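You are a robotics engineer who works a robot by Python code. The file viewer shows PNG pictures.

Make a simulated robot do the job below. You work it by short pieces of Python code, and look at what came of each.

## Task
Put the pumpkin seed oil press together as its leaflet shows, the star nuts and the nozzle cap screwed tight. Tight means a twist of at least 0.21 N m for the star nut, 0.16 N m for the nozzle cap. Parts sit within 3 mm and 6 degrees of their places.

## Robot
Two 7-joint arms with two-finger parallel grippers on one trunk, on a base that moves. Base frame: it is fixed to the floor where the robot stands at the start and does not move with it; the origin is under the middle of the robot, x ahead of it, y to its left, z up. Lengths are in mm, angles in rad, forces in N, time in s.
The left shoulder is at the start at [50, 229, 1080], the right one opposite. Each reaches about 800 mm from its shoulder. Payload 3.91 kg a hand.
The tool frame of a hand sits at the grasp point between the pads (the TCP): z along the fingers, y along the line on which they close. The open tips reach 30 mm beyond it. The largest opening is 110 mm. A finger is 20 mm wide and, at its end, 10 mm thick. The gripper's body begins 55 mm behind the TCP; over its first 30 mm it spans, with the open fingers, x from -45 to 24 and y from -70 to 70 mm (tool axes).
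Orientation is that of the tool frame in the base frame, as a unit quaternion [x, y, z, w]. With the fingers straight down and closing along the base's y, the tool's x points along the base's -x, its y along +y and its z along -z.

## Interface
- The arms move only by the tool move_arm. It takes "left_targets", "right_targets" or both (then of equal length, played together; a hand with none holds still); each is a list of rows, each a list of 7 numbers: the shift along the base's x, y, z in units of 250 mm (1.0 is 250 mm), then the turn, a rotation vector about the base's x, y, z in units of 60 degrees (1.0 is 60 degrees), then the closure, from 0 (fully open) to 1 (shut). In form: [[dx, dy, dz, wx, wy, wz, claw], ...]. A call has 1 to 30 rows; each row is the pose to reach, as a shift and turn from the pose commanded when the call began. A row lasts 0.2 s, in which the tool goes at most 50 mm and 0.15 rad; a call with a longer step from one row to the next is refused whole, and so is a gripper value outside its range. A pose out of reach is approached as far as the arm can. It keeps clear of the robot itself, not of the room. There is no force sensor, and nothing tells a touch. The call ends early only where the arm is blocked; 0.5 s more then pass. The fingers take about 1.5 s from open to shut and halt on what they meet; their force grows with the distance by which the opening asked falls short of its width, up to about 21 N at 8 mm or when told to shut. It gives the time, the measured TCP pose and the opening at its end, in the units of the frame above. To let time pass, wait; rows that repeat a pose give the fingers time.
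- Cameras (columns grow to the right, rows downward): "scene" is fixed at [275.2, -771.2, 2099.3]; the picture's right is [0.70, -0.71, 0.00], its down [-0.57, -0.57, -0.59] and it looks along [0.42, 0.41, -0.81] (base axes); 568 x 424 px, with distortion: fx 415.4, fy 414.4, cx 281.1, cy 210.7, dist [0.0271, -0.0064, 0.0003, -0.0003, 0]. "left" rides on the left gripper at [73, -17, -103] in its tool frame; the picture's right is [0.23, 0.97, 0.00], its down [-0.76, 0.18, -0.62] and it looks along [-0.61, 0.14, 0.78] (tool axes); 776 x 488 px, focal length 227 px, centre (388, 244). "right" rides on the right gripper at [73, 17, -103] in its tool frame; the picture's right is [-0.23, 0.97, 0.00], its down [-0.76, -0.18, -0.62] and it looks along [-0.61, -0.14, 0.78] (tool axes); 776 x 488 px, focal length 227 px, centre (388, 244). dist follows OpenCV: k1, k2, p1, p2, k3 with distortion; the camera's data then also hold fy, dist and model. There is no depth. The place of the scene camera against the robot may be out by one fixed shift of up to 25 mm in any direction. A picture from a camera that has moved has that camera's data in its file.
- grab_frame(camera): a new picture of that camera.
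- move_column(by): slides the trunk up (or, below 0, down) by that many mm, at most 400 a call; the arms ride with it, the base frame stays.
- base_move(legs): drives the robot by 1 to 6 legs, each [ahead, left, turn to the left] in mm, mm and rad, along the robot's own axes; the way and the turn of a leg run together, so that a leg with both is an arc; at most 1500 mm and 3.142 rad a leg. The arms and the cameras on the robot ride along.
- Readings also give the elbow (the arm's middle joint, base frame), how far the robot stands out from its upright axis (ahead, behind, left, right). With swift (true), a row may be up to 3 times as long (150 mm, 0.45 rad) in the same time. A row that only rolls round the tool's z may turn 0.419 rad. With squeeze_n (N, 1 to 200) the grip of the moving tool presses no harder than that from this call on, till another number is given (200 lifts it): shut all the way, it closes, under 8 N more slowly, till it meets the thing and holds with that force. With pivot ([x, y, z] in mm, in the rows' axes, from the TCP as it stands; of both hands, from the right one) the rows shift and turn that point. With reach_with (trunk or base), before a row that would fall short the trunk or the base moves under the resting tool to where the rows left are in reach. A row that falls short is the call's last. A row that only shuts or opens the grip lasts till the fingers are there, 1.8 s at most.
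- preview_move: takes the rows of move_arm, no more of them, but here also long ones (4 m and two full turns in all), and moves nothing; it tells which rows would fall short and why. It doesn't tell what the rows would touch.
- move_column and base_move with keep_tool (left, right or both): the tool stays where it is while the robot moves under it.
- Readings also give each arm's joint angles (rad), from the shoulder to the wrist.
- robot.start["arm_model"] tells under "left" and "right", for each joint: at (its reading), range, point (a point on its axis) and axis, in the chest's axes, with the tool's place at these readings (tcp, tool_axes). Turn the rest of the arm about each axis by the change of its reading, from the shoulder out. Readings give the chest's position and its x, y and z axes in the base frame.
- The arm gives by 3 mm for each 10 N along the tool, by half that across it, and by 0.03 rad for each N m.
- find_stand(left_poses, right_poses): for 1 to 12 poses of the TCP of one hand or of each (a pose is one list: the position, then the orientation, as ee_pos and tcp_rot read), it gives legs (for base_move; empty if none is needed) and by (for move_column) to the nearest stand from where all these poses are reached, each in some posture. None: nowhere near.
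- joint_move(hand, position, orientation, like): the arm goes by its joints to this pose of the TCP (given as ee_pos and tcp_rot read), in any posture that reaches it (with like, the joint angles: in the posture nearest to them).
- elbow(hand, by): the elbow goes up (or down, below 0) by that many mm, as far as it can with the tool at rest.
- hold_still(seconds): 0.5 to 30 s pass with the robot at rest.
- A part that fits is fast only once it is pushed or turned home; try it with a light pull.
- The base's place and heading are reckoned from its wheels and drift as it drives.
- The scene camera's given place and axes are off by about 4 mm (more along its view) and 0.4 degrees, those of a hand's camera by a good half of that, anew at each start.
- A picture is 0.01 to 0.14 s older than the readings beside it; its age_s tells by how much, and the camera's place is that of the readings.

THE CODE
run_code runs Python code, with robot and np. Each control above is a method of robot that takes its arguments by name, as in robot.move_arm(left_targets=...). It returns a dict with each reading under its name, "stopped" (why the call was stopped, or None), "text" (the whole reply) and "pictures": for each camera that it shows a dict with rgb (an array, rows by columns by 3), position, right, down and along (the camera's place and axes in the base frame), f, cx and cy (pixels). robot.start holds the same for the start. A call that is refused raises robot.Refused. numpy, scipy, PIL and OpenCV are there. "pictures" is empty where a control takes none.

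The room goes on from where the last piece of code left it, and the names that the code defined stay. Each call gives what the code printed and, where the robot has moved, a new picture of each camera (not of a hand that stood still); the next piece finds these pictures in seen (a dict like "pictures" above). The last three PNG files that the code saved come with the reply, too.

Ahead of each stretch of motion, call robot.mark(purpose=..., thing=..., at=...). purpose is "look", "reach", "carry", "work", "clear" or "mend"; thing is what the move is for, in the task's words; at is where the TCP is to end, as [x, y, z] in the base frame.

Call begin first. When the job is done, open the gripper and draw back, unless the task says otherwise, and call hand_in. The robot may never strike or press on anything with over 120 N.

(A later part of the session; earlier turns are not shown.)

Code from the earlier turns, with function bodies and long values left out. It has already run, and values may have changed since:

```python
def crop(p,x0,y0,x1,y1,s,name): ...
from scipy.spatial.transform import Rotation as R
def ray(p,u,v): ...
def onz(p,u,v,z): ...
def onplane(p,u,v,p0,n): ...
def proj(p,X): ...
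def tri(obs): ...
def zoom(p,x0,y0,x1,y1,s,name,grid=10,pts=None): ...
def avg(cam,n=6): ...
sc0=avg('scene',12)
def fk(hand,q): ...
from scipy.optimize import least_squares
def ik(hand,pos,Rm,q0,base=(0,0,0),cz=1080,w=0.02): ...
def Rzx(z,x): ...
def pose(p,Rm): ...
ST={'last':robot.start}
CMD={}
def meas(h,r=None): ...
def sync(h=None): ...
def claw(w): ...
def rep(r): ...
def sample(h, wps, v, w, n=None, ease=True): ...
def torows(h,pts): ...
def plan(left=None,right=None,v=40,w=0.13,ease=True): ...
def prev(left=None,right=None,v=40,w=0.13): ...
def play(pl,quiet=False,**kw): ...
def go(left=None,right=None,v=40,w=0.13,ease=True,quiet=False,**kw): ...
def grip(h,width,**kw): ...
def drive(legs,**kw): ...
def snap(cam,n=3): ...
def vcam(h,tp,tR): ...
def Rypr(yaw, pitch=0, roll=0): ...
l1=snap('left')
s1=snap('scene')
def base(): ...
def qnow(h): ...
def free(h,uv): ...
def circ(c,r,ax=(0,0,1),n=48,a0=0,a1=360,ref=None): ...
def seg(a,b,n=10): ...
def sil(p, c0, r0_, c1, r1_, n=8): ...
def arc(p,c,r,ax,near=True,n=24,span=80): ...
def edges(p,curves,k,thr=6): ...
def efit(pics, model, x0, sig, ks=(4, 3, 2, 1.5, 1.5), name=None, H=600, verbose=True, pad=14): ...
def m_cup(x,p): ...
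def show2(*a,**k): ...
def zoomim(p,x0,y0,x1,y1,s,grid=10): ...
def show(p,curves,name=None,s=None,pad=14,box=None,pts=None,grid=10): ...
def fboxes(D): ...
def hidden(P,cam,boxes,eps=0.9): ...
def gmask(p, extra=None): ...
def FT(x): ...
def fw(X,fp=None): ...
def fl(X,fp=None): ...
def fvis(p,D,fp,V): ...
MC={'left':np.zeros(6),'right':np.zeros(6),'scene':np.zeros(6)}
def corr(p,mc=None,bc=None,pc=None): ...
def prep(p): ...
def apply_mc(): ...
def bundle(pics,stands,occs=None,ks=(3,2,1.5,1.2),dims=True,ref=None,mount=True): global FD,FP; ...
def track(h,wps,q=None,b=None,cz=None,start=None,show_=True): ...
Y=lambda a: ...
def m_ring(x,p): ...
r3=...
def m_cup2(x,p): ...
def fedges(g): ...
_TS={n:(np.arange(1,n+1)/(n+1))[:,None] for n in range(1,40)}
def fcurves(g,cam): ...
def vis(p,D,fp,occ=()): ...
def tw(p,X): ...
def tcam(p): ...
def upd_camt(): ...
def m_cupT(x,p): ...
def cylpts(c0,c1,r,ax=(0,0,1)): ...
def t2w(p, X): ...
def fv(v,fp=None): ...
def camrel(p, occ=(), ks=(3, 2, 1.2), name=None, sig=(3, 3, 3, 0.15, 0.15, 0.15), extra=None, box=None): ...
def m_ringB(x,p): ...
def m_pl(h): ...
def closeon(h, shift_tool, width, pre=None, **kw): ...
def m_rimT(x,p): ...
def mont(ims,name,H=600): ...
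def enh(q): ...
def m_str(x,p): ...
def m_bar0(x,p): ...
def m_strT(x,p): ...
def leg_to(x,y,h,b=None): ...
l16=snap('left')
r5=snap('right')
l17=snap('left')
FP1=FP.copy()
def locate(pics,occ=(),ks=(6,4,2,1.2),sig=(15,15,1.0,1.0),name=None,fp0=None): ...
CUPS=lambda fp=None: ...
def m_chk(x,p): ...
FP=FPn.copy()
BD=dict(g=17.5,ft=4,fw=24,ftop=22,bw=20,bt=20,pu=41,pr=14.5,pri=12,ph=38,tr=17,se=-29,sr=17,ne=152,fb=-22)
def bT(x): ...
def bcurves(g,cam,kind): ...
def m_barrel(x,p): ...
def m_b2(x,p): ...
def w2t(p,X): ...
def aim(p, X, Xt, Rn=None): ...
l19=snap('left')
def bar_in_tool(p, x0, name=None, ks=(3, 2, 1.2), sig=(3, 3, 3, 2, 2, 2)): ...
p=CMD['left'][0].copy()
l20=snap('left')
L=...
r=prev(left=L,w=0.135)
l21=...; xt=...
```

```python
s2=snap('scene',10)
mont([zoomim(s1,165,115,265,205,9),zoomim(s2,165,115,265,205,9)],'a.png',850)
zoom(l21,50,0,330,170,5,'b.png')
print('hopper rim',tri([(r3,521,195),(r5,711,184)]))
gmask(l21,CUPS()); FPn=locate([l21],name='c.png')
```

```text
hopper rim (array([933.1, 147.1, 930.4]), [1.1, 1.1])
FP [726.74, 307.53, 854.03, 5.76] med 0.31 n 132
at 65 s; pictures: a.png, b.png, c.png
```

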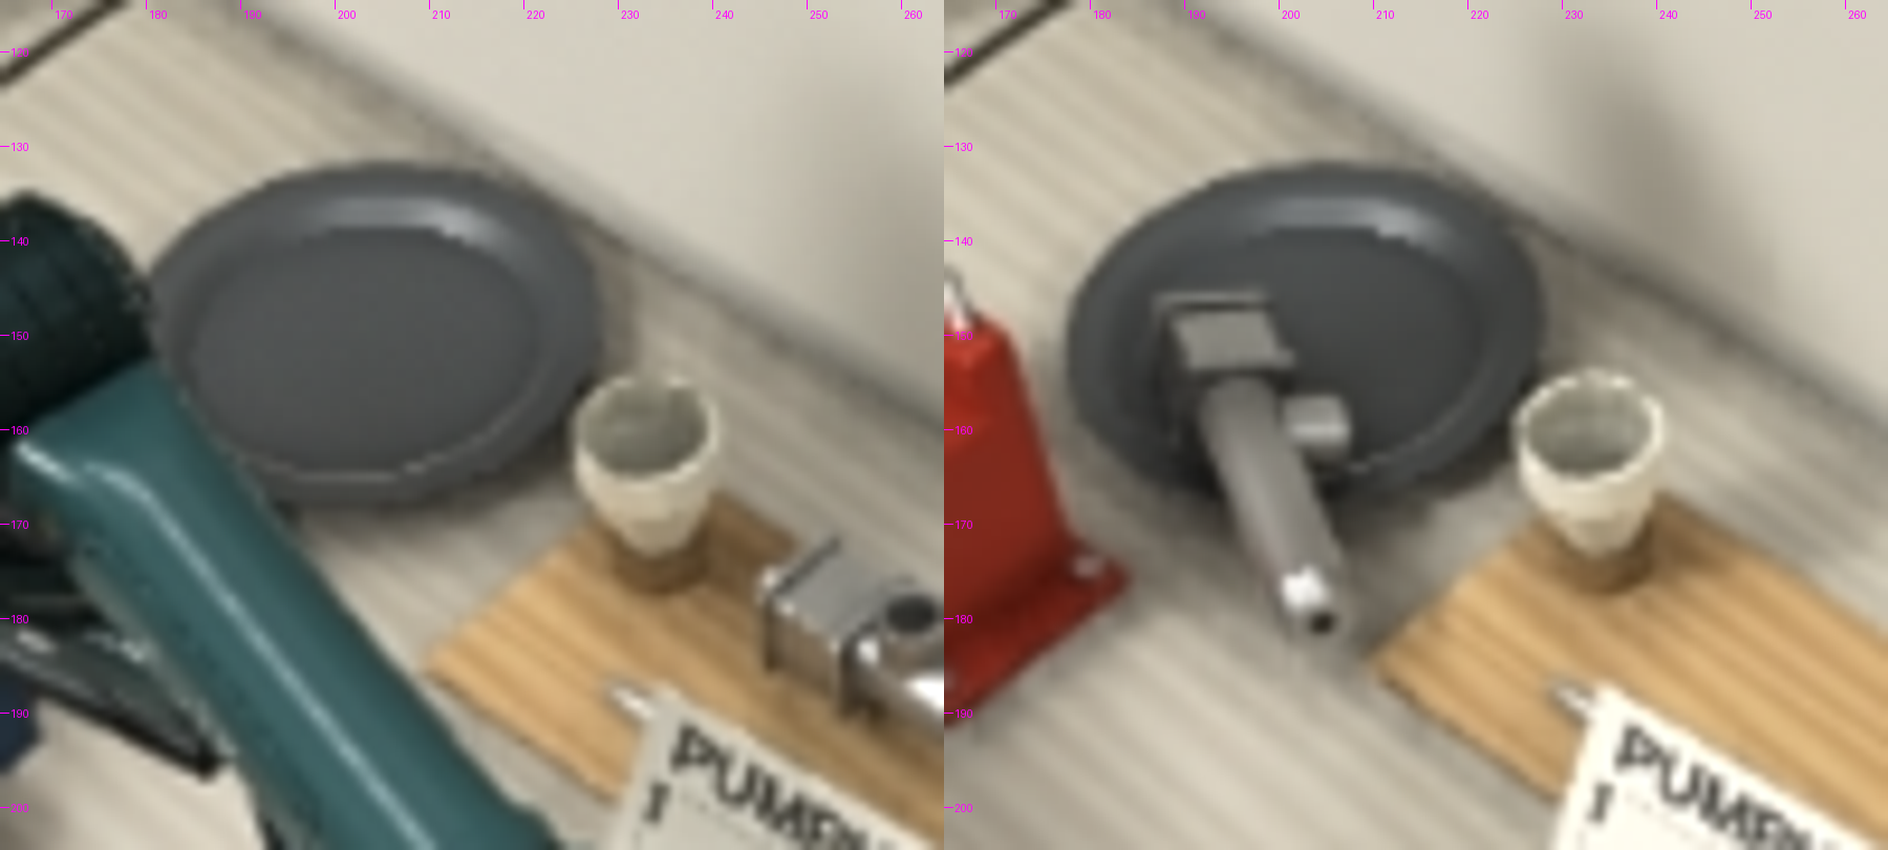

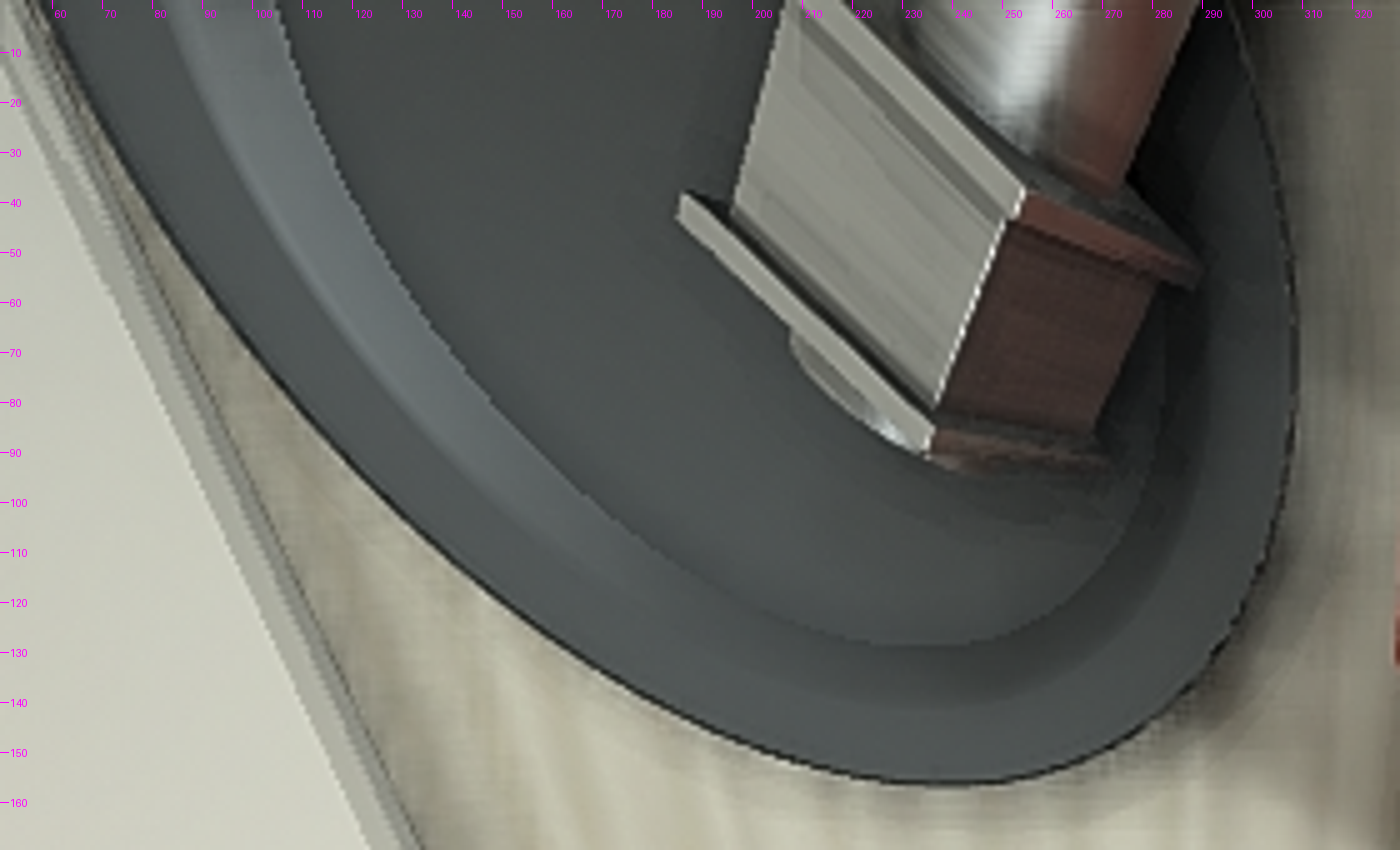

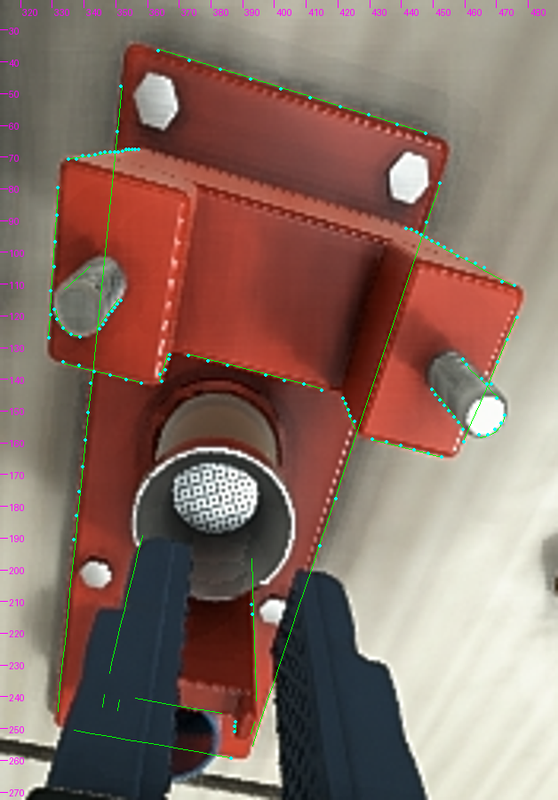

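```python
FP=(FP+FPn)/2
# scene camera shift from known points
known=[((164.2,186.7),fw([-41,-29,12.5],FP1)),((179.7,174.3),fw([41,-29,12.5],FP1)),((136.8,166.6),fw([-41,135,12.5],FP1)),((233,160.5),np.array([933,147,930.4])),((261.3,179.7),np.array([949,3,921])),((152,199.5),np.array([614,235,893.5]))]
def f(x): 
    q=corr(sc0,mc=np.r_[x]); return np.r_[np.concatenate([proj(q,X)-np.array(uv) for uv,X in known])/0.4,x/np.array([15,15,15,.4,.4,.4])]
s=least_squares(f,np.zeros(6)); MC['scene']=s.x; print(np.round(s.x,2),np.round(f(s.x)[:12]*0.4,1)); apply_mc()
from scipy.optimize import least_squares
def bpose(x): return R.from_rotvec(x[3:]).as_matrix(),np.array(x[:3])
R0=np.array([[0,0,1.],[-.53,-.85,0],[.85,-.53,0]]).T
ob=[(l21,(185.5,43),(24,-22.5,24)),(l21,(235,90.5),(24,-22.5,-24)),(l21,(236.5,85),(24,-17.8,-24)),(l21,(186.5,38),(24,-17.8,24)),(l21,(254.7,37),(24,22.5,-24)),(l21,(253,43),(24,17.8,-24)),(l21,(290,52),(-24,22.5,-24)),(l21,(288.5,57.5),(-24,17.8,-24)),(s2,(204.5,180.3),(0,152.5,0)),(s2,(207,159.5),(0,42,38))]
def f(x):
    Rb,t=bpose(x); return np.concatenate([proj(p,Rb@np.array(X)+t)-np.array(uv) for p,uv,X in ob])
s=least_squares(f,np.r_[885,315,885,R.from_matrix(R0).as_rotvec()]); Rb,t=bpose(s.x); print(t,np.round(Rb.T,3).tolist(),np.round(f(s.x),1))
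print('heading',np.degrees(np.arctan2(Rb[1,1],Rb[0,1]))%360,'grasp',t+Rb@[0,42,10.5],'nozzle',t+Rb@[0,152,0])
def m_plate(x,p): return [circ(x[:3],x[3],n=60)]
a=dict(l16);b=dict(l17)
xp=efit([a,b],m_plate,[920,325,868,100],[8,8,6,6],ks=(8,6,4,2,1.5),name='a.png')
```

```text
[ -0.7 -14.3   1.6   0.2  -0.   -0.3] [ 0.1  0.1  0.5  0.1 -0.3  0.1 -0.4 -0.3  0.1  0.1  0.  -0.2]
[870.2 315.3 884. ] [[0.245, -0.082, 0.966], [-0.38, -0.925, 0.018], [0.892, -0.372, -0.258]] [-0.4  0.4  0.1 -0.4  0.4  0.1 -0.1 -0.4  0.   0.1 -0.5  0.3  0.6  0.3
 -0.1 -0.4  0.6  0.3 -0.5  1. ]
heading 247.659408594855 grasp [863.6 272.6 882.1] nozzle [812.4 174.8 886.8]
fit [921.16, 326.26, 867.8, 105.27] sd [0.27, 0.18, 0.55, 0.16] med px [0.38, 0.2] [40, 38]
at 65 s; pictures: a.png
```

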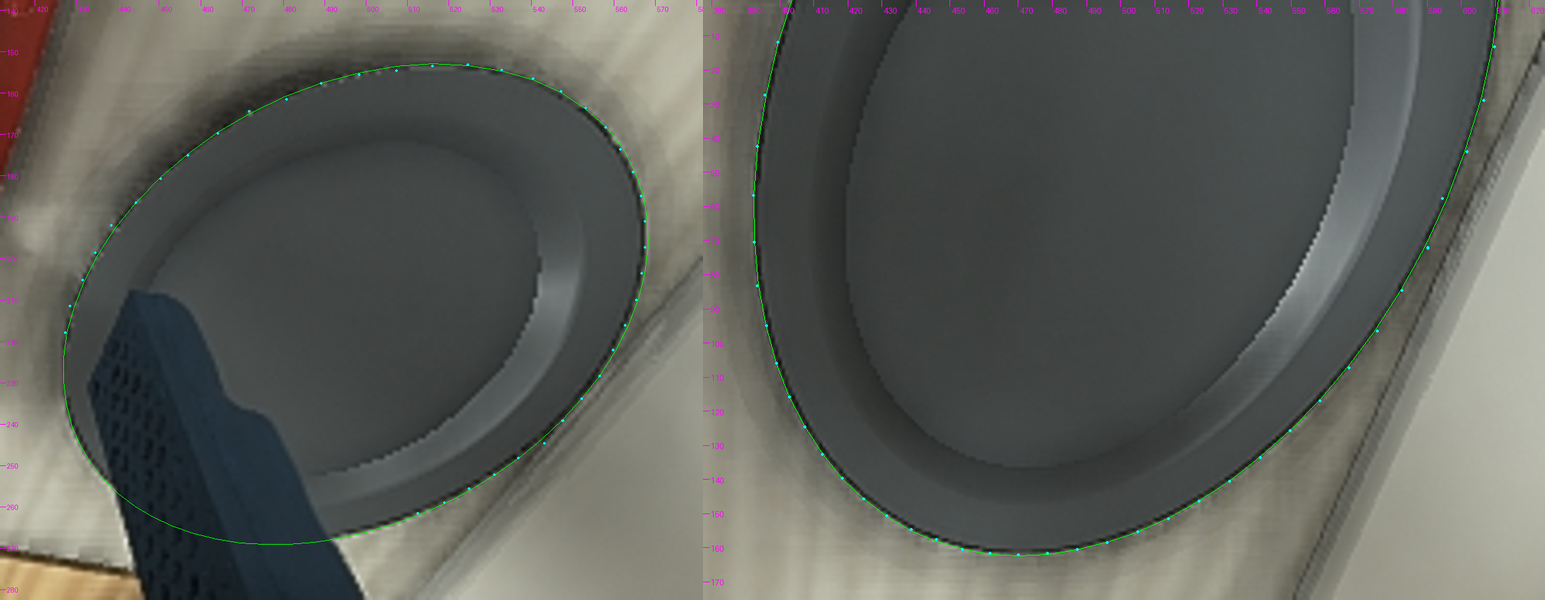

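```python
Rg=Rzx(-Rb[:,0],-Rb[:,1]); Gb=t+Rb@np.array([0,42,10.5]); Rb0,t0_=Rb.copy(),t.copy()
pre=Gb+Rb[:,0]*(16+70)
L=[([760,345,1068],Y(120),claw(45)),([850,290,1050],Y(190),claw(70)),(pre,Rg,claw(78))]
r=prev(left=L,w=0.14)
if 'short' not in r['text']:
    robot.mark(purpose='mend',thing='barrel that fell on the plate',at=list(Gb+Rb[:,0]*16))
    go(left=L,w=0.14); l22=snap('left'); apply_mc()
```

```text
22 rows: every row is in reach
t 69.9 stopped None base [232.1, -29.3, -0.522] chest z 1128.8
  left [884.3 264.6 965.5] err [-0.4 -1.   0.3] 0.2deg w 78.0 elbow [641.8, 328.3, 1099.2] q [1.269, 1.185, -1.011, 1.047, -1.805, 2.014, 1.51]
  right [ 343.5 -482.2 1184.6] err [-0.6  0.5  0.9] 0.0deg w 110.0 elbow [57.6, -537.5, 1191.2] q [2.466, 1.381, -1.632, 2.093, -1.182, 1.929, -2.45]
at 70 s; pictures: scene, left
```

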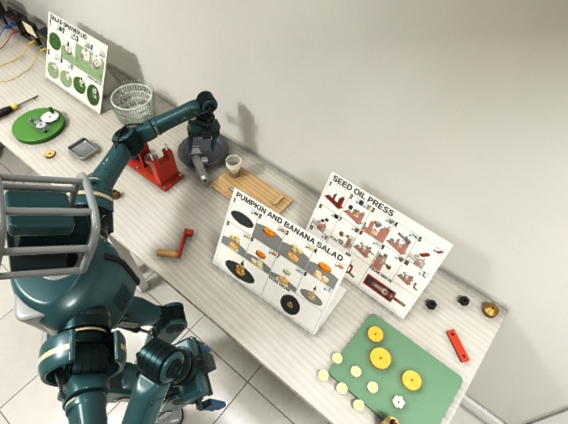

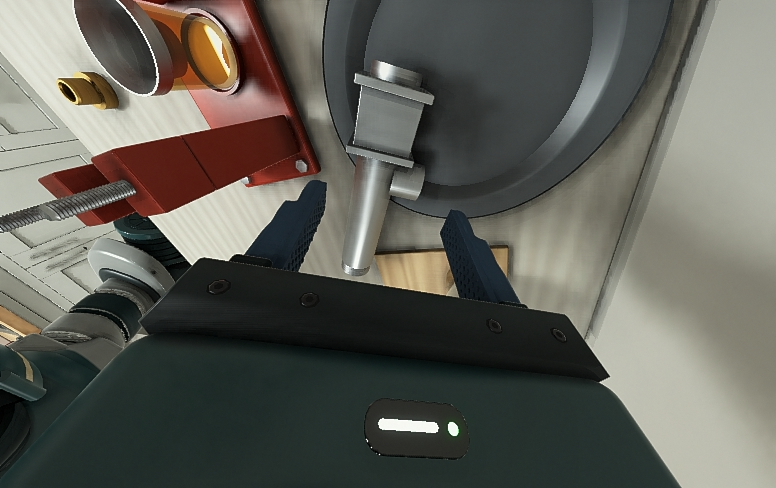

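```python
BD.update(g=17.75,ft=4.7,fw=24,ftop=24,fb=-24,bw=20,bt=20,pu=42,pr=15,pri=12.1,ph=38,tr=17.1,se=-31,ne=152.5)
def bboxes(g=BD): return [((-24,-22.45,-24),(24,-17.75,24)),((-24,17.75,-24),(24,22.45,24)),((-20,-17.75,-20),(20,17.75,20))]
def box_edges(lo,hi,step=5):
    lo=np.array(lo,float);hi=np.array(hi,float);L=[]
    for k in range(3):
        i,j=[a for a in range(3) if a!=k]
        for si in (0,1):
            for sj in (0,1):
                a=lo.copy();a[i]=(lo,hi)[si][i];a[j]=(lo,hi)[sj][j];b=a.copy();b[k]=hi[k]
                n1=np.zeros(3);n1[i]=2*si-1;n2=np.zeros(3);n2[j]=2*sj-1
                n=max(2,int((hi[k]-lo[k])/step)); L.append((a+_TS[min(n,39)]*(b-a),n1,n2))
    return L
def cylhid(P,cam,c0,ax,L,r,n=40):
    ts=np.linspace(0.01,1,n)**2; X=P[:,None,:]+(cam-P)[:,None,:]*ts[None,:,None]*0.6-np.array(c0,float); h=X@np.array(ax,float)
    rad=np.linalg.norm(X-h[...,None]*np.array(ax,float),axis=-1)
    return ((h>0.5)&(h<L-0.5)&(rad<r-0.8)).any(1)
def barrel_curves(cam):
    g=BD; pp={'position':cam}; C=[];F=[]
    for bi,b in enumerate(bboxes()):
        for c,n1,n2 in box_edges(*b):
            if bi==2 and (n1[1] or n2[1]): continue
            d=cam-c.mean(0); C.append(c); F.append(d@n1>0 or d@n2>0)
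    top=np.array([0,g['pu'],g['ph']])
    for c in sil(pp,[0,27,0],g['tr'],[0,g['ne']-20,0],g['tr'],16)+sil(pp,[0,g['pu'],19],g['pr'],top-[0,0,1],g['pr'],5)+sil(pp,[0,-24,0],17,[0,-30,0],17,3): C.append(c);F.append(True)
    C.append(circ(top,g['pr'],n=30));F.append(cam[2]>g['ph']+10)
    C.append(circ(top,g['pri'],n=30));F.append(cam[2]>g['ph']+10)
    C.append(arc(pp,top,g['pr'],(0,0,1),True,8,60));F.append(cam[2]<=g['ph']+10)
    return C,F
def barrel_vis(cam,extra=None):
    C,F=barrel_curves(cam); V=[]
    for c,f in zip(C,F):
        v=~hidden(c,cam,bboxes(),0.5)&~cylhid(c,cam,[0,-31,0],[0,1,0],183,17)&~cylhid(c,cam,[0,42,0],[0,0,1],38,15)&f
        if extra: v&=~extra(c)
        V.append(v)
    return V
def pfit(pics,curves,visf,R0,t0,sig=(5,5,5,3,3,3),ks=(4,3,2,1.2),name=None,verbose=True,H=800,pad=14):
    # 6-DoF fit of a rigid model; curves(cam_local)->list, visf(cam_local,R,t,p)->masks
    def T(x): return R0@R.from_rotvec(np.radians(x[3:])).as_matrix(),t0+R0@x[:3]
    def M(x,p,V):
        Rm,t=T(x); return [c[v]@Rm.T+t for c,v in zip(curves((p['position']-t)@Rm),V) if v.sum()>=2]
    x=np.zeros(6)
    for k in ks:
        Rm,t=T(x); V=[visf((p['position']-t)@Rm,Rm,t,p) for p in pics]; E=[edges(p,M(x,p,v),k) for p,v in zip(pics,V)]
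        def rs(x): return np.concatenate([(((proj(p,np.vstack(M(x,p,v)))-e[0])*e[1]).sum(1))[e[2]] for p,v,e in zip(pics,V,E)])
        def f(x):
            r=rs(x)/max(0.4,k/4); return np.r_[np.sign(r)*np.sqrt(np.log1p(r*r))*0.8,x/np.array(sig)]
        s=least_squares(f,x); x=s.x
    if verbose: print('pfit d',np.round(x,2).tolist(),'sd',np.round(np.sqrt(np.diag(np.linalg.inv(s.jac.T@s.jac))),2).tolist(),'med %.2f n %d'%(np.median(np.abs(rs(x))),len(rs(x))))
    if name: mont([show(p,M(x,p,v),pts=e[0][e[2]],pad=pad) for p,v,e in zip(pics,V,E)],name,H)
    return T(x)
bc_=lambda cam:barrel_curves(cam)[0]; bv_=lambda cam,Rm,t,p:barrel_vis(cam)
Rb,t=pfit([l22],bc_,bv_,Rb0,t0_,name='a.png'); print(t,np.round(Rb.T,3).tolist())
r=robot.elbow(hand='left',by=110); rep(r)
```

```text
pfit d [2.39, 0.62, -0.01, -0.29, -0.49, 0.3] sd [0.26, 0.08, 0.09, 0.08, 0.31, 0.18] med 0.16 n 125
[870.5 314.6 886.3] [[0.25, -0.09, 0.964], [-0.386, -0.922, 0.014], [0.888, -0.376, -0.266]]
t 72.2 stopped None base [232.1, -29.3, -0.522] chest z 1131.0
  left [884.1 264.6 965.8] err [-0.6 -1.   0.6] 0.2deg w 78.0 elbow [643.3, 321.3, 1196.7] q [2.133, 1.126, -2.445, 1.051, -1.19, 1.649, 1.482]
  right [ 343.4 -482.3 1184.3] err [-0.7  0.4  0.6] 0.0deg w 110.0 elbow [59.9, -533.6, 1190.1] q [2.438, 1.388, -1.611, 2.103, -1.189, 1.927, -2.449]
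at 72 s; pictures: scene, a.png
```

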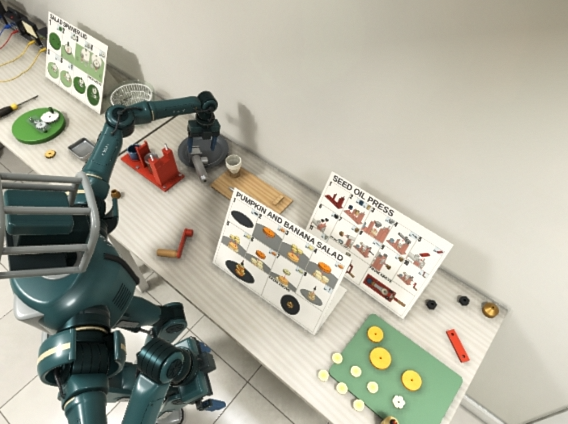

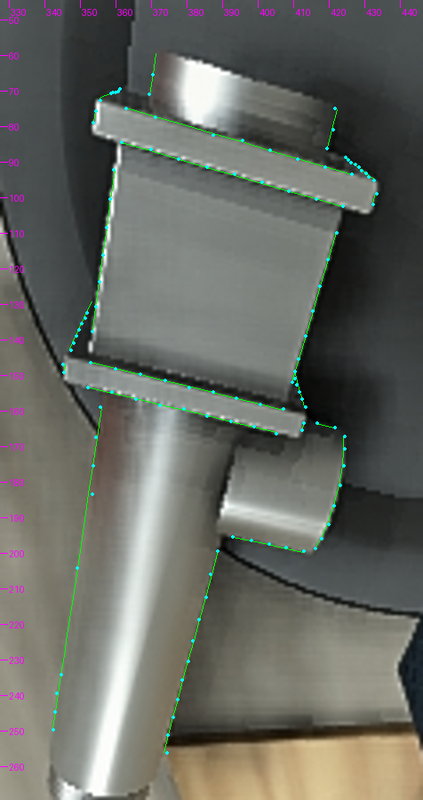

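```python
pc=xp[:2]
for uv in [(430,184.5),(365,100),(590,60),(450,202)]: print(np.linalg.norm(onz(l22,*uv,856.5)[:2]-pc))
Rg=Rzx(-Rb[:,0],-Rb[:,1]); Gb=t+Rb@np.array([0,39.5,10.5])
tp=aim(l22,Gb,[0,0.75,16],Rg); print(tp)
robot.mark(purpose='mend',thing='barrel that fell on the plate',at=list(tp))
go(left=[(tp+Rb[:,0]*25,Rg,claw(68)),(tp,Rg,claw(66),12)],v=22)
l23=snap('left'); apply_mc()
def held(p,R0,t0,curves,visf,**k):
    return pfit([tcam(p)],curves,visf,R0,t0,**k)
RbT0=Rg.T@Rb; tbT0=np.array([0,0.75,16])-RbT0@np.array([0,39.5,10.5])
RbT,tbT=held(l23,RbT0,tbT0,bc_,bv_,name='a.png'); print('grasp point in tool',tbT+RbT@[0,39.5,10.5])
```

```text
78.54204685933101
75.56148779329743
77.94955788148376
93.15506550109967
[869.1 274.  899.8]
t 74.8 stopped None base [232.1, -29.3, -0.522] chest z 1130.8
  left [868.7 273.6 898.5] err [-0.4 -0.4 -1.3] 0.1deg w 66.2 elbow [637.5, 340.6, 1153.2] q [1.866, 1.236, -2.187, 1.131, -1.33, 1.581, 1.529]
  right [ 343.5 -482.3 1184.5] err [-0.6  0.4  0.8] 0.0deg w 110.0 elbow [59.9, -533.6, 1190.1] q [2.438, 1.388, -1.609, 2.101, -1.189, 1.927, -2.449]
pfit d [1.77, 0.22, 1.08, -0.13, -0.29, -0.03] sd [0.13, 0.06, 0.06, 0.08, 0.24, 0.14] med 0.20 n 97
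grasp point in tool [-0.2  1.7 14.3]
at 75 s; pictures: scene, left, a.png
```

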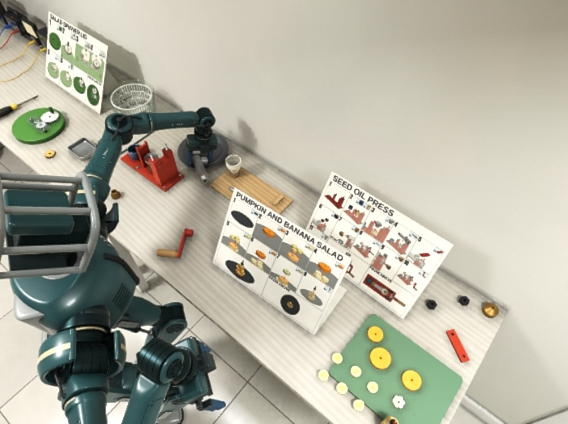

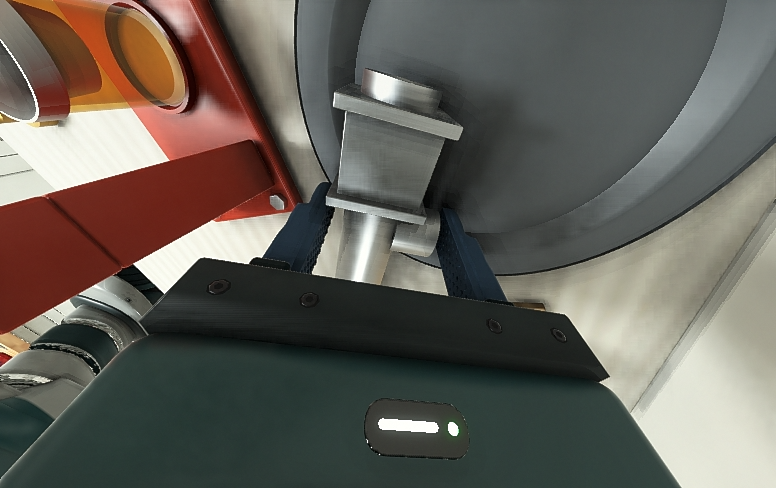

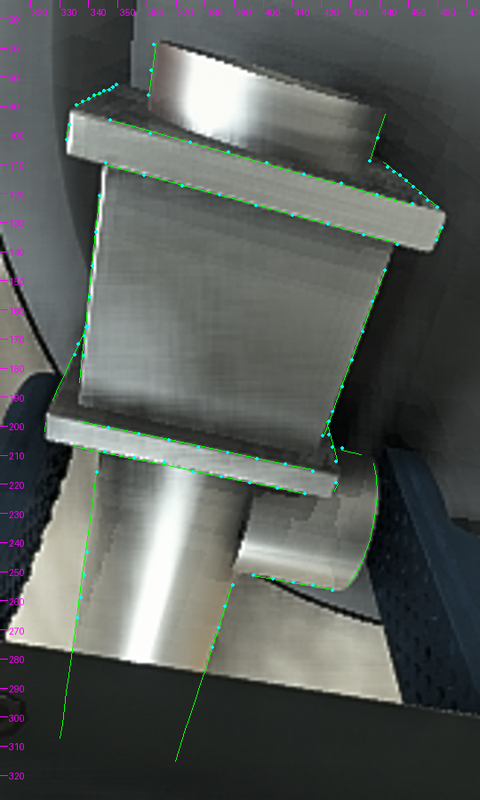

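```python
def hb(label,name=None):
    global RbT,tbT
    p=snap('left'); apply_mc(); RbT,tbT=held(p,RbT,tbT,bc_,bv_,name=name,verbose=False)
    print(label,'t',ST['last']['time_s'],'grasp pt',np.round(tbT+RbT@[0,39.5,10.5],2).tolist(),'rot',np.round(np.degrees(R.from_matrix(RbT0.T@RbT).as_rotvec()),2).tolist()); return p
closeon('left',[0,0.9,0],0,quiet=True); print(ST['last']['left_width'])
l24=hb('closed')
go(left=[(CMD['left'][0]+[0,0,12],None)],v=8)
l25=hb('lifted')
r=robot.hold_still(seconds=2); ST['last']=r
l26=hb('held','a.png')
```

```text
55.1
closed t 76.0 grasp pt [-1.3, 0.52, 14.75] rot [-0.11, -0.43, -0.09]
t 77.2 stopped None base [232.1, -29.3, -0.522] chest z 1130.9
  left [870.9 274.2 911.3] err [ 1.   0.6 -0.2] 0.1deg w 55.1 elbow [637.4, 341.6, 1157.3] q [1.888, 1.236, -2.175, 1.126, -1.34, 1.613, 1.527]
  right [ 344.4 -482.5 1184.8] err [0.3 0.2 1.1] 0.0deg w 110.0 elbow [59.9, -533.6, 1190.1] q [2.438, 1.388, -1.609, 2.101, -1.187, 1.929, -2.449]
lifted t 77.2 grasp pt [-1.49, 0.76, 14.57] rot [0.15, 0.22, -0.12]
held t 79.2 grasp pt [-1.5, 0.79, 14.7] rot [0.18, 0.18, 0.04]
at 79 s; pictures: scene, left, a.png
```

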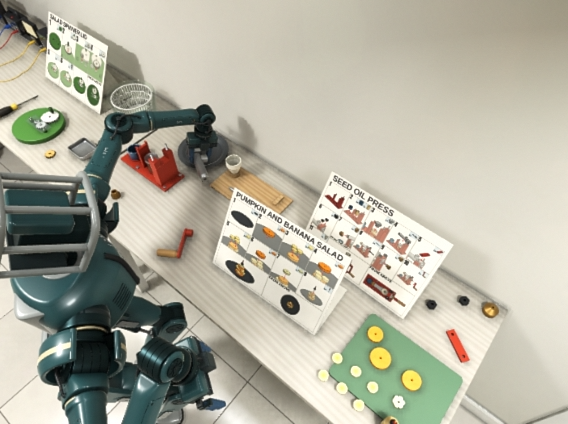

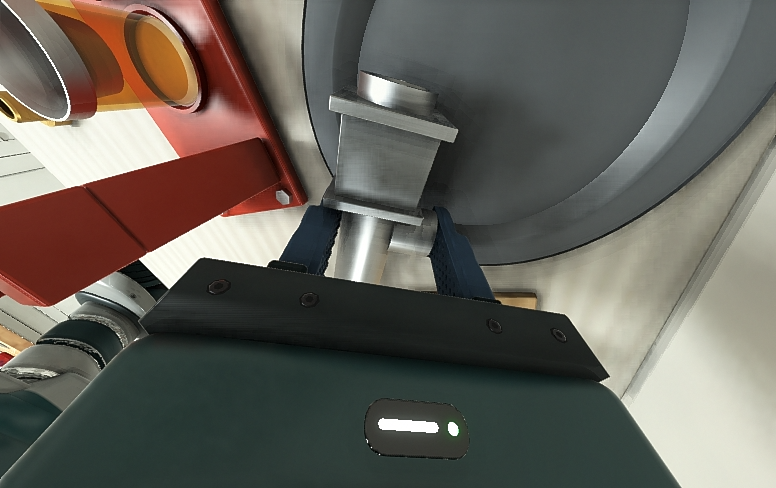

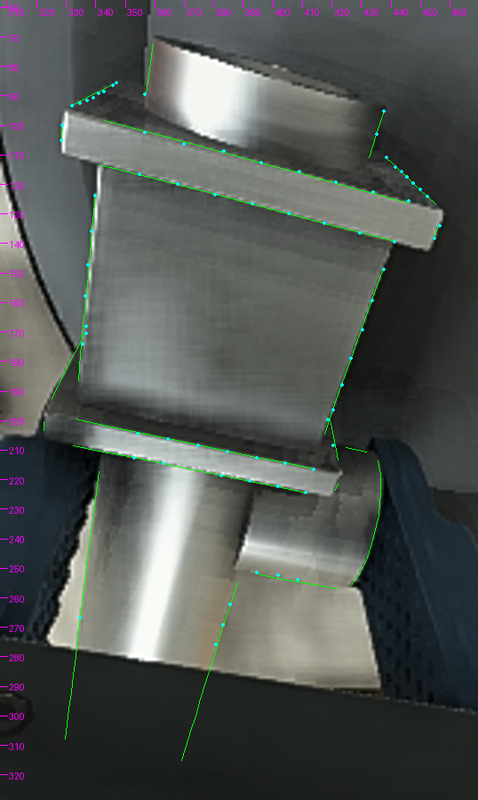

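```python
for p in (l24,l25,l26):
    m0=p['mask'].copy(); q=dict(p); q['mask']=m0.copy(); q['mask'][:,318:]=True
    qq=camrel(q,ks=(4,2,1.2)); print(np.round(qq['position'],2).tolist(),p['position'])
# hand-over pose: barrel nozzle toward the robot, port up
def barrel_R(heading,roll=0):
    u=np.array([np.cos(np.radians(heading)),np.sin(np.radians(heading)),0]); z=np.array([0,0,1.]); a=np.cross(u,z)
    return np.array([a,u,z]).T@R.from_euler('y',roll,degrees=True).as_matrix()
def tool_for(Rw,tw_,RT,tT):
    Rt=Rw@RT.T; return tw_-Rt@tT,Rt
print(base())
print(RbT,tbT)
```

```text
camrel shift [-2.5  1.6 -0.5] rot [-0.2, 0.14, 0.07] sd [0.32, 0.52, 0.61] med 0.19 n 54
[906.32, 339.0, 1000.49] [ 908.8  337.4 1001. ]
camrel shift [-0.   0.8  0.2] rot [-0.07, 0.13, 0.05] sd [0.38, 0.31, 0.26] med 0.19 n 60
[907.61, 338.93, 1013.21] [ 907.6  338.2 1013. ]
camrel shift [-1.6 -0.2  0.5] rot [-0.18, 0.12, 0.07] sd [0.38, 0.31, 0.26] med 0.19 n 60
[907.71, 338.89, 1012.56] [ 909.3  339.1 1012.1]
[232.1, -29.3, -0.522]
[[-0. -1.  0.]
 [-0.  0.  1.]
 [-1.  0. -0.]] [38.  -9.8 14.7]
at 79 s; pictures: none, as the robot has not moved
```

```python
b=base(); hb_=np.degrees(b[2])
def loc(x,y,z,b=None):
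    b=b or base(); return R.from_euler('z',b[2]).apply([x,y,0])+np.array([b[0],b[1],z])
GL=np.array([0,41,0.])
def left_for(P,heading,roll):
    Rw=barrel_R(heading,roll); tp,Rt=tool_for(Rw,np.array(P)-Rw@GL,RbT,tbT); return (tp,Rt)
Rw_now=CMD['left'][1]@RbT; print(np.round(Rw_now.T,2).tolist(),np.round(barrel_R(247.3,-105).T,2).tolist())
HP=loc(365,70,1180); print(HP)
Lw=[left_for([850,250,1090],245,-75),left_for([790,190,1170],230,-25),left_for([680,50,1180],195,0),left_for(HP,180+hb_,0)]
st=(CMD['left'][0]+[0,0,120],CMD['left'][1])
track('left',Lw,cz=1251,start=st)
# right hand: from -a, camera on the block side
RbR=np.array([[0,-1,0],[0,0,-1],[1,0,0.]]); print(np.linalg.det(RbR))
GR=np.array([0,71.5,0.]); tbR=np.array([0,0,12.])-RbR@GR
Rw=barrel_R(180+hb_); tpR,RtR=tool_for(Rw,HP-Rw@GL,RbR,tbR); print(tpR,np.round(RtR.T,2).tolist(),np.round(Rypr(90+hb_,90,270).T,2).tolist())
Rw_=[(loc(335,-250,1250),Rypr(90+hb_,25,150)),(loc(335,-150,1200),Rypr(90+hb_,60,215)),(tpR-RtR[:,2]*90,RtR),(tpR,RtR)]
qR=track('right',Rw_,cz=1251,start=(CMD['right'][0]+[0,0,120],CMD['right'][1]))
S3=(100,280,0.1)
def right_for(P,heading):
    Rw=barrel_R(heading); return tool_for(Rw,np.array(P)-Rw@GR,RbR,tbR)
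P0=loc(334.5,70,1180,S3)
for cz in (1251,1150):
  track('right',[right_for(fw([-170,71.5,260]),140),right_for(fw([-60,71.5,225]),100),right_for(fw([0,71.5,210]),95.7),right_for(fw([0,71.5,127]),95.7)],q=qR,b=S3,cz=cz,start=right_for(P0-[0,0,1251-cz],185.7))
```

```text
[[0.25, -0.09, 0.96], [-0.38, -0.92, 0.01], [0.89, -0.37, -0.26]] [[0.24, -0.1, 0.97], [-0.39, -0.92, 0.0], [0.89, -0.37, -0.26]]
[ 583.4 -150.6 1180. ]
left [ 856.4  250.4 1106.7] [2.12, 1.62, -1.97, 1.65, -1.62, 1.46, 1.69] err 0.0 elbow [ 549.8  410.4 1245.5]
left [ 784.9  198.2 1185.1] [2.34, 2.22, -1.91, 2.21, -1.59, 0.95, 1.39] err 0.0 elbow [ 415.1  427.3 1125.6]
left [ 679.1   65.  1189.8] [2.66, 2.5, -2.32, 2.36, -1.09, 0.94, 0.76] err 0.0 elbow [ 402.1  364.  1031.8]
left [ 593.3 -139.4 1189.8] [1.93, 1.11, -2.21, 2.14, 0.44, 0.67, -0.59] err 0.0 elbow [ 651.8  305.2 1294. ]
1.0
[ 551.  -145.8 1180. ] [[0.87, -0.5, 0.0], [0.0, 0.0, -1.0], [0.5, 0.87, 0.0]] [[0.87, -0.5, 0.0], [0.0, -0.0, -1.0], [0.5, 0.87, -0.0]]
right [ 397.8 -413.  1250. ] [2.3, 1.3, -1.79, 2.06, -0.86, 1.58, -1.23] err 0.0 elbow [  83.7 -546.3 1316.5]
right [ 447.7 -326.4 1200. ] [2.11, 1.36, -1.98, 2.24, -0.59, 0.87, -0.41] err 0.0 elbow [  76.2 -549.5 1285.6]
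right [ 506.1 -223.8 1180. ] [1.49, 1.07, -1.75, 2.27, 0.23, 0.39, -0.45] err 0.0 elbow [ 172.3 -562.7 1233.7]
right [ 551.  -145.8 1180. ] [1.37, 0.76, -1.61, 2.21, 0.27, 0.12, -0.5] err 0.0 elbow [ 264.9 -541.4 1201.7]
right [ 543.1  352.5 1114.4] [0.7, 0.59, -1.15, 2.17, -0.29, -0.61, -0.45] err 0.0 elbow [ 365.8  -81.8 1051.3]
right [ 648.5  370.6 1079.4] [0.65, 0.11, -1.09, 1.68, -0.79, -1.13, -0.32] err 0.0 elbow [ 368.3   60.3 1009.8]
right [ 708.1  377.5 1064.4] [0.74, 0.02, -1.06, 1.38, -0.82, -1.06, -0.2] err 0.0 elbow [ 386.4   91.1 1028.3]
right [708.1 377.5 981.4] [0.68, -0.01, -1.14, 1.16, -1.0, -1.0, 0.07] err 0.0 elbow [ 371.9   98.7 1016.3]
right [ 543.1  352.5 1114.4] [1.13, 0.63, -1.26, 2.28, -0.0, -0.82, -0.36] err 0.0 elbow [ 427.1  -85.  1042.7]
right [ 648.5  370.6 1079.4] [1.08, 0.19, -1.29, 1.81, -0.4, -1.42, -0.27] err 0.0 elbow [ 449.4   45.4 1009.4]
right [ 708.1  377.5 1064.4] [1.11, 0.11, -1.28, 1.53, -0.43, -1.31, -0.2] err 0.0 elbow [ 453.    69.1 1016.9]
right [708.1 377.5 981.4] [1.0, 0.11, -1.37, 1.42, -0.57, -1.25, -0.03] err 0.0 elbow [435.5  69.7 985. ]
at 79 s; pictures: none, as the robot has not moved
```

```python
robot.mark(purpose='mend',thing='barrel: pass it to the right hand with the port up',at=list(HP))
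Lw=[left_for([835,200,1110],240,-85),left_for([730,50,1185],205,-65),left_for([640,-70,1190],175,-35),left_for(HP,180+hb_,0)]
track('left',Lw,cz=1251,start=st)
r=robot.move_column(by=120); ST['last']=r; 
for h in CMD: CMD[h][0]=CMD[h][0]+[0,0,r['chest position'][2]-1130.9]
rep(r)
l27=hb('raised')
Rw_=[(loc(335,-270,1260),Rypr(90+hb_,25,150)),(loc(335,-190,1205),Rypr(90+hb_,60,215)),(tpR-RtR[:,2]*110,RtR,claw(60))]
r=prev(left=Lw,right=Rw_,v=30,w=0.12)
```

```text
left [ 843.8  198.4 1125.5] [2.15, 1.44, -2.01, 1.62, -1.5, 1.61, 1.74] err 0.0 elbow [ 588.6  381.5 1276. ]
left [ 733.8   48.9 1202.4] [2.26, 1.44, -1.87, 2.11, -1.32, 1.43, 1.65] err 0.0 elbow [ 584.6  383.7 1284.6]
left [ 643.6  -63.8 1206.4] [2.12, 1.44, -1.89, 2.32, -1.07, 0.77, 1.2] err 0.0 elbow [ 589.   381.1 1276.9]
left [ 593.3 -139.4 1189.8] [1.34, 1.19, -1.52, 2.14, -0.04, 0.61, -0.16] err 0.0 elbow [ 643.3  321.1 1220.8]
t 81.2 stopped None base [232.1, -29.3, -0.522] chest z 1250.0
  left [ 871.9  273.2 1030.2] err [ 2.  -0.4 -0.4] 0.1deg w 55.1 elbow [638.2, 342.1, 1276.9] q [1.89, 1.236, -2.171, 1.127, -1.342, 1.618, 1.531]
  right [ 345.8 -481.3 1303.9] err [1.7 1.4 1.1] 0.2deg w 110.0 elbow [58.9, -533.4, 1306.8] q [2.473, 1.384, -1.646, 2.098, -1.183, 1.923, -2.45]
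raised t 81.2 grasp pt [-1.41, 0.63, 14.79] rot [0.04, 0.12, 0.29]
33 rows: right hand would fall short: row 26, 27, 28, 29, 30 (row 26: joint 4 at its end (1 is at the shoulder); short by 14.0 mm and 2.81 rad; another posture of the arm reaches the last pose; with reach_with the robot looks for a place from which the rows are in reach)
at 81 s; pictures: scene, right, left
```

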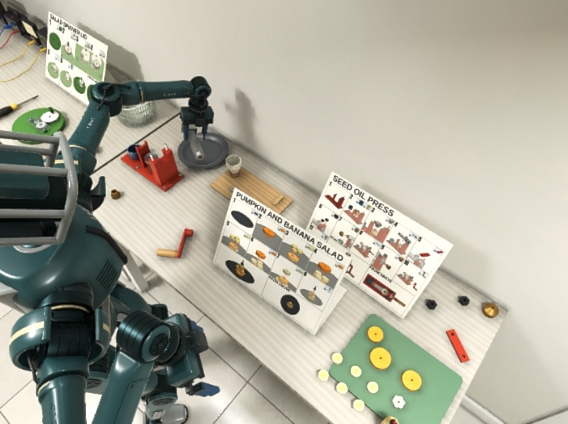

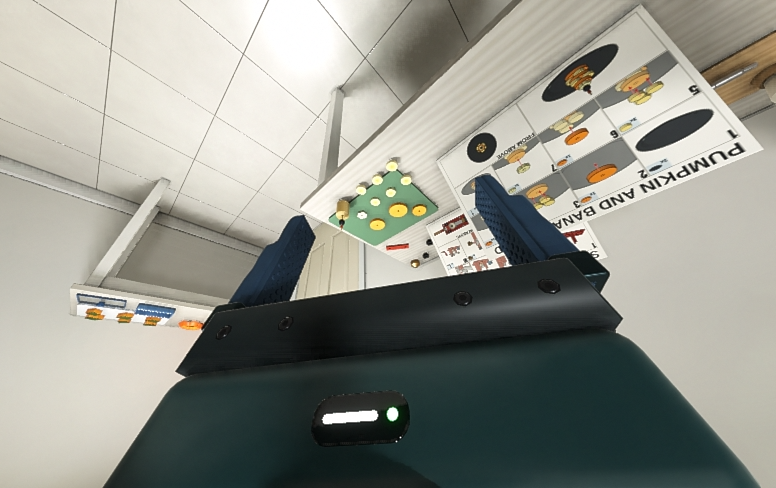

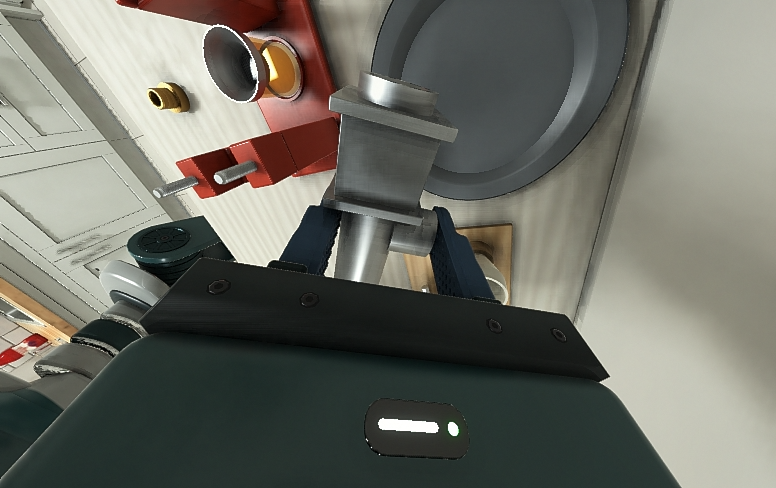

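```python
def torows(h,pts):
    p0,R0,_=CMD[h]; rows=[]; last=np.zeros(3)
    for p,Rm,c in pts:
        rv=R.from_matrix(Rm@R0.T).as_rotvec(); n=np.linalg.norm(rv)
        if n>1e-6:
            cands=[rv,rv-2*np.pi*rv/n,rv+2*np.pi*rv/n]; rv=min(cands,key=lambda a:np.linalg.norm(a-last))
        last=rv
        rows.append([float(a) for a in np.r_[(p-p0)/250,rv/(np.pi/3),np.clip(c,0,1)]])
    return rows
r=prev(left=Lw,right=Rw_,v=30,w=0.12)
HP=loc(385,70,1180)
Lw[-1]=left_for(HP,180+hb_,0); tpR,RtR=tool_for(Rw,HP-Rw@GL,RbR,tbR)
Rw_=[(loc(345,-270,1260),Rypr(90+hb_,25,150)),(loc(355,-170,1205),Rypr(90+hb_,60,215)),(tpR-RtR[:,2]*100,RtR,claw(60))]
r=prev(left=Lw,right=Rw_,v=30,w=0.12); print(HP)
```

```text
33 rows: every row is in reach
33 rows: every row is in reach
[ 600.7 -160.6 1180. ]
at 81 s; pictures: scene
```

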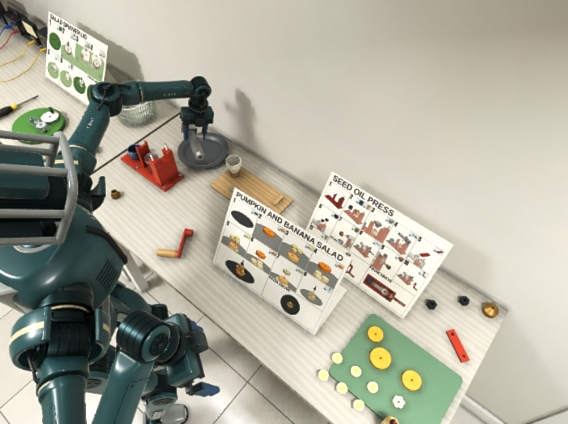

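```python
go(left=Lw[:2],right=Rw_[:1],v=28,w=0.12)
l28=hb('half way')
if abs((tbT+RbT@[0,39.5,10.5])[2]-14.8)<1.5 and ST['last']['left_width']>50:
    r=prev(left=Lw[2:],right=Rw_[1:],v=28,w=0.11)
    if 'short' not in r['text']:
        go(left=Lw[2:],right=Rw_[1:],v=28,w=0.11)
        l29=hb('at hand-over'); r6=snap('right'); apply_mc()
```

```text
t 84.5 stopped None base [232.1, -29.3, -0.522] chest z 1254.6
  left [ 735.1   51.4 1202.3] err [ 1.3  2.5 -0.1] 0.5deg w 55.1 elbow [588.4, 386.9, 1285.7] q [2.18, 1.438, -1.789, 2.124, -1.332, 1.424, 1.67]
  right [ 396.4 -434.3 1261.6] err [-0.1  1.1  1.6] 0.3deg w 110.0 elbow [80.4, -543.0, 1317.5] q [2.323, 1.321, -1.798, 1.99, -0.866, 1.648, -1.295]
half way t 84.5 grasp pt [-1.62, 0.7, 15.95] rot [0.09, 0.19, 1.09]
24 rows: every row is in reach
t 90.4 stopped None base [232.1, -29.3, -0.522] chest z 1252.7
  left [ 611.7 -148.8 1189.6] err [ 1.   0.5 -0.3] 0.1deg w 55.1 elbow [657.6, 312.6, 1219.3] q [1.328, 1.126, -1.503, 2.07, -0.054, 0.634, -0.138]
  right [ 519.8 -244.5 1181. ] err [ 1.4 -2.   1. ] 0.3deg w 60.7 elbow [173.7, -559.8, 1247.8] q [1.593, 1.086, -1.861, 2.201, 0.283, 0.485, -0.49]
at hand-over t 90.4 grasp pt [-1.73, 0.56, 15.4] rot [-0.06, 0.21, 0.49]
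at 90 s; pictures: scene, right, left
```

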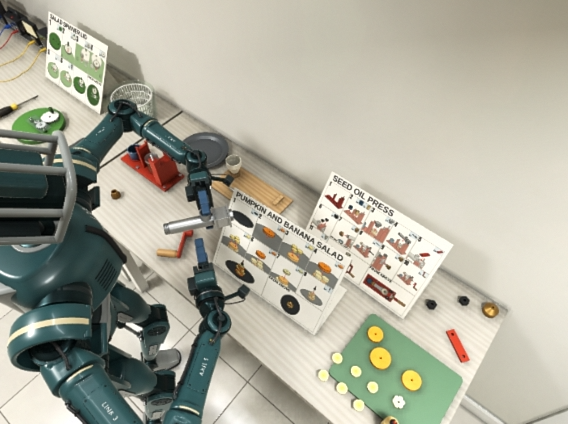

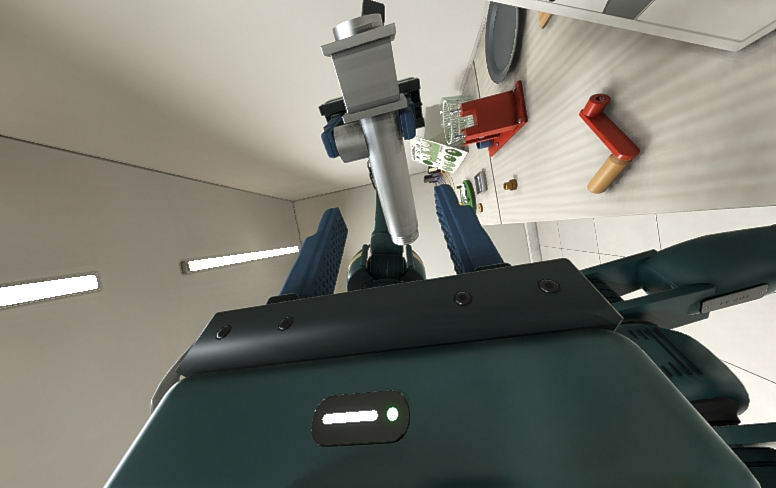

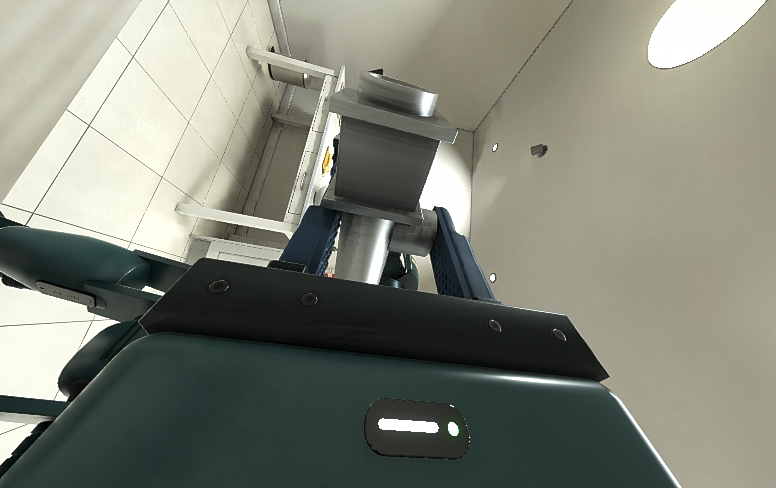

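```python
c=tcam(l1)
for uv in [(298.5,176.5),(286,173),(279,176),(264,193),(249,193),(230,212),(205,240)]: print(uv,onplane(c,*uv,[10,0,0],[1,0,0]))
c=tcam(l29); Rw_l=(l29['tR']@RbT); tw_l=t2w(l29,tbT)
Rb,t=pfit([r6],bc_,bv_,Rw_l,tw_l,name='a.png',ks=(5,3,2,1.2)); print(t,tw_l,np.round(Rb.T,3).tolist())
zoom(r6,570,80,660,205,8,'b.png')
```

```text
(298.5, 176.5) [ 10.  -55.5  27.2]
(286, 173) [ 10.  -63.   28.2]
(279, 176) [ 10.  -64.9  22.5]
(264, 193) [ 10.  -64.3   1. ]
(249, 193) [ 10.  -70.   -1.8]
(230, 212) [ 10.  -69.5 -19.6]
(205, 240) [ 10.  -68.2 -38.6]
pfit d [-1.42, 0.7, -1.34, 0.08, -0.23, -0.56] sd [0.41, 0.09, 0.07, 0.06, 0.29, 0.27] med 0.19 n 130
[ 633.4 -183.3 1178.9] [ 634.7 -182.4 1180.2] [[0.502, 0.865, 0.002], [-0.865, 0.502, -0.001], [-0.002, -0.001, 1.0]]
at 90 s; pictures: a.png, b.png
```

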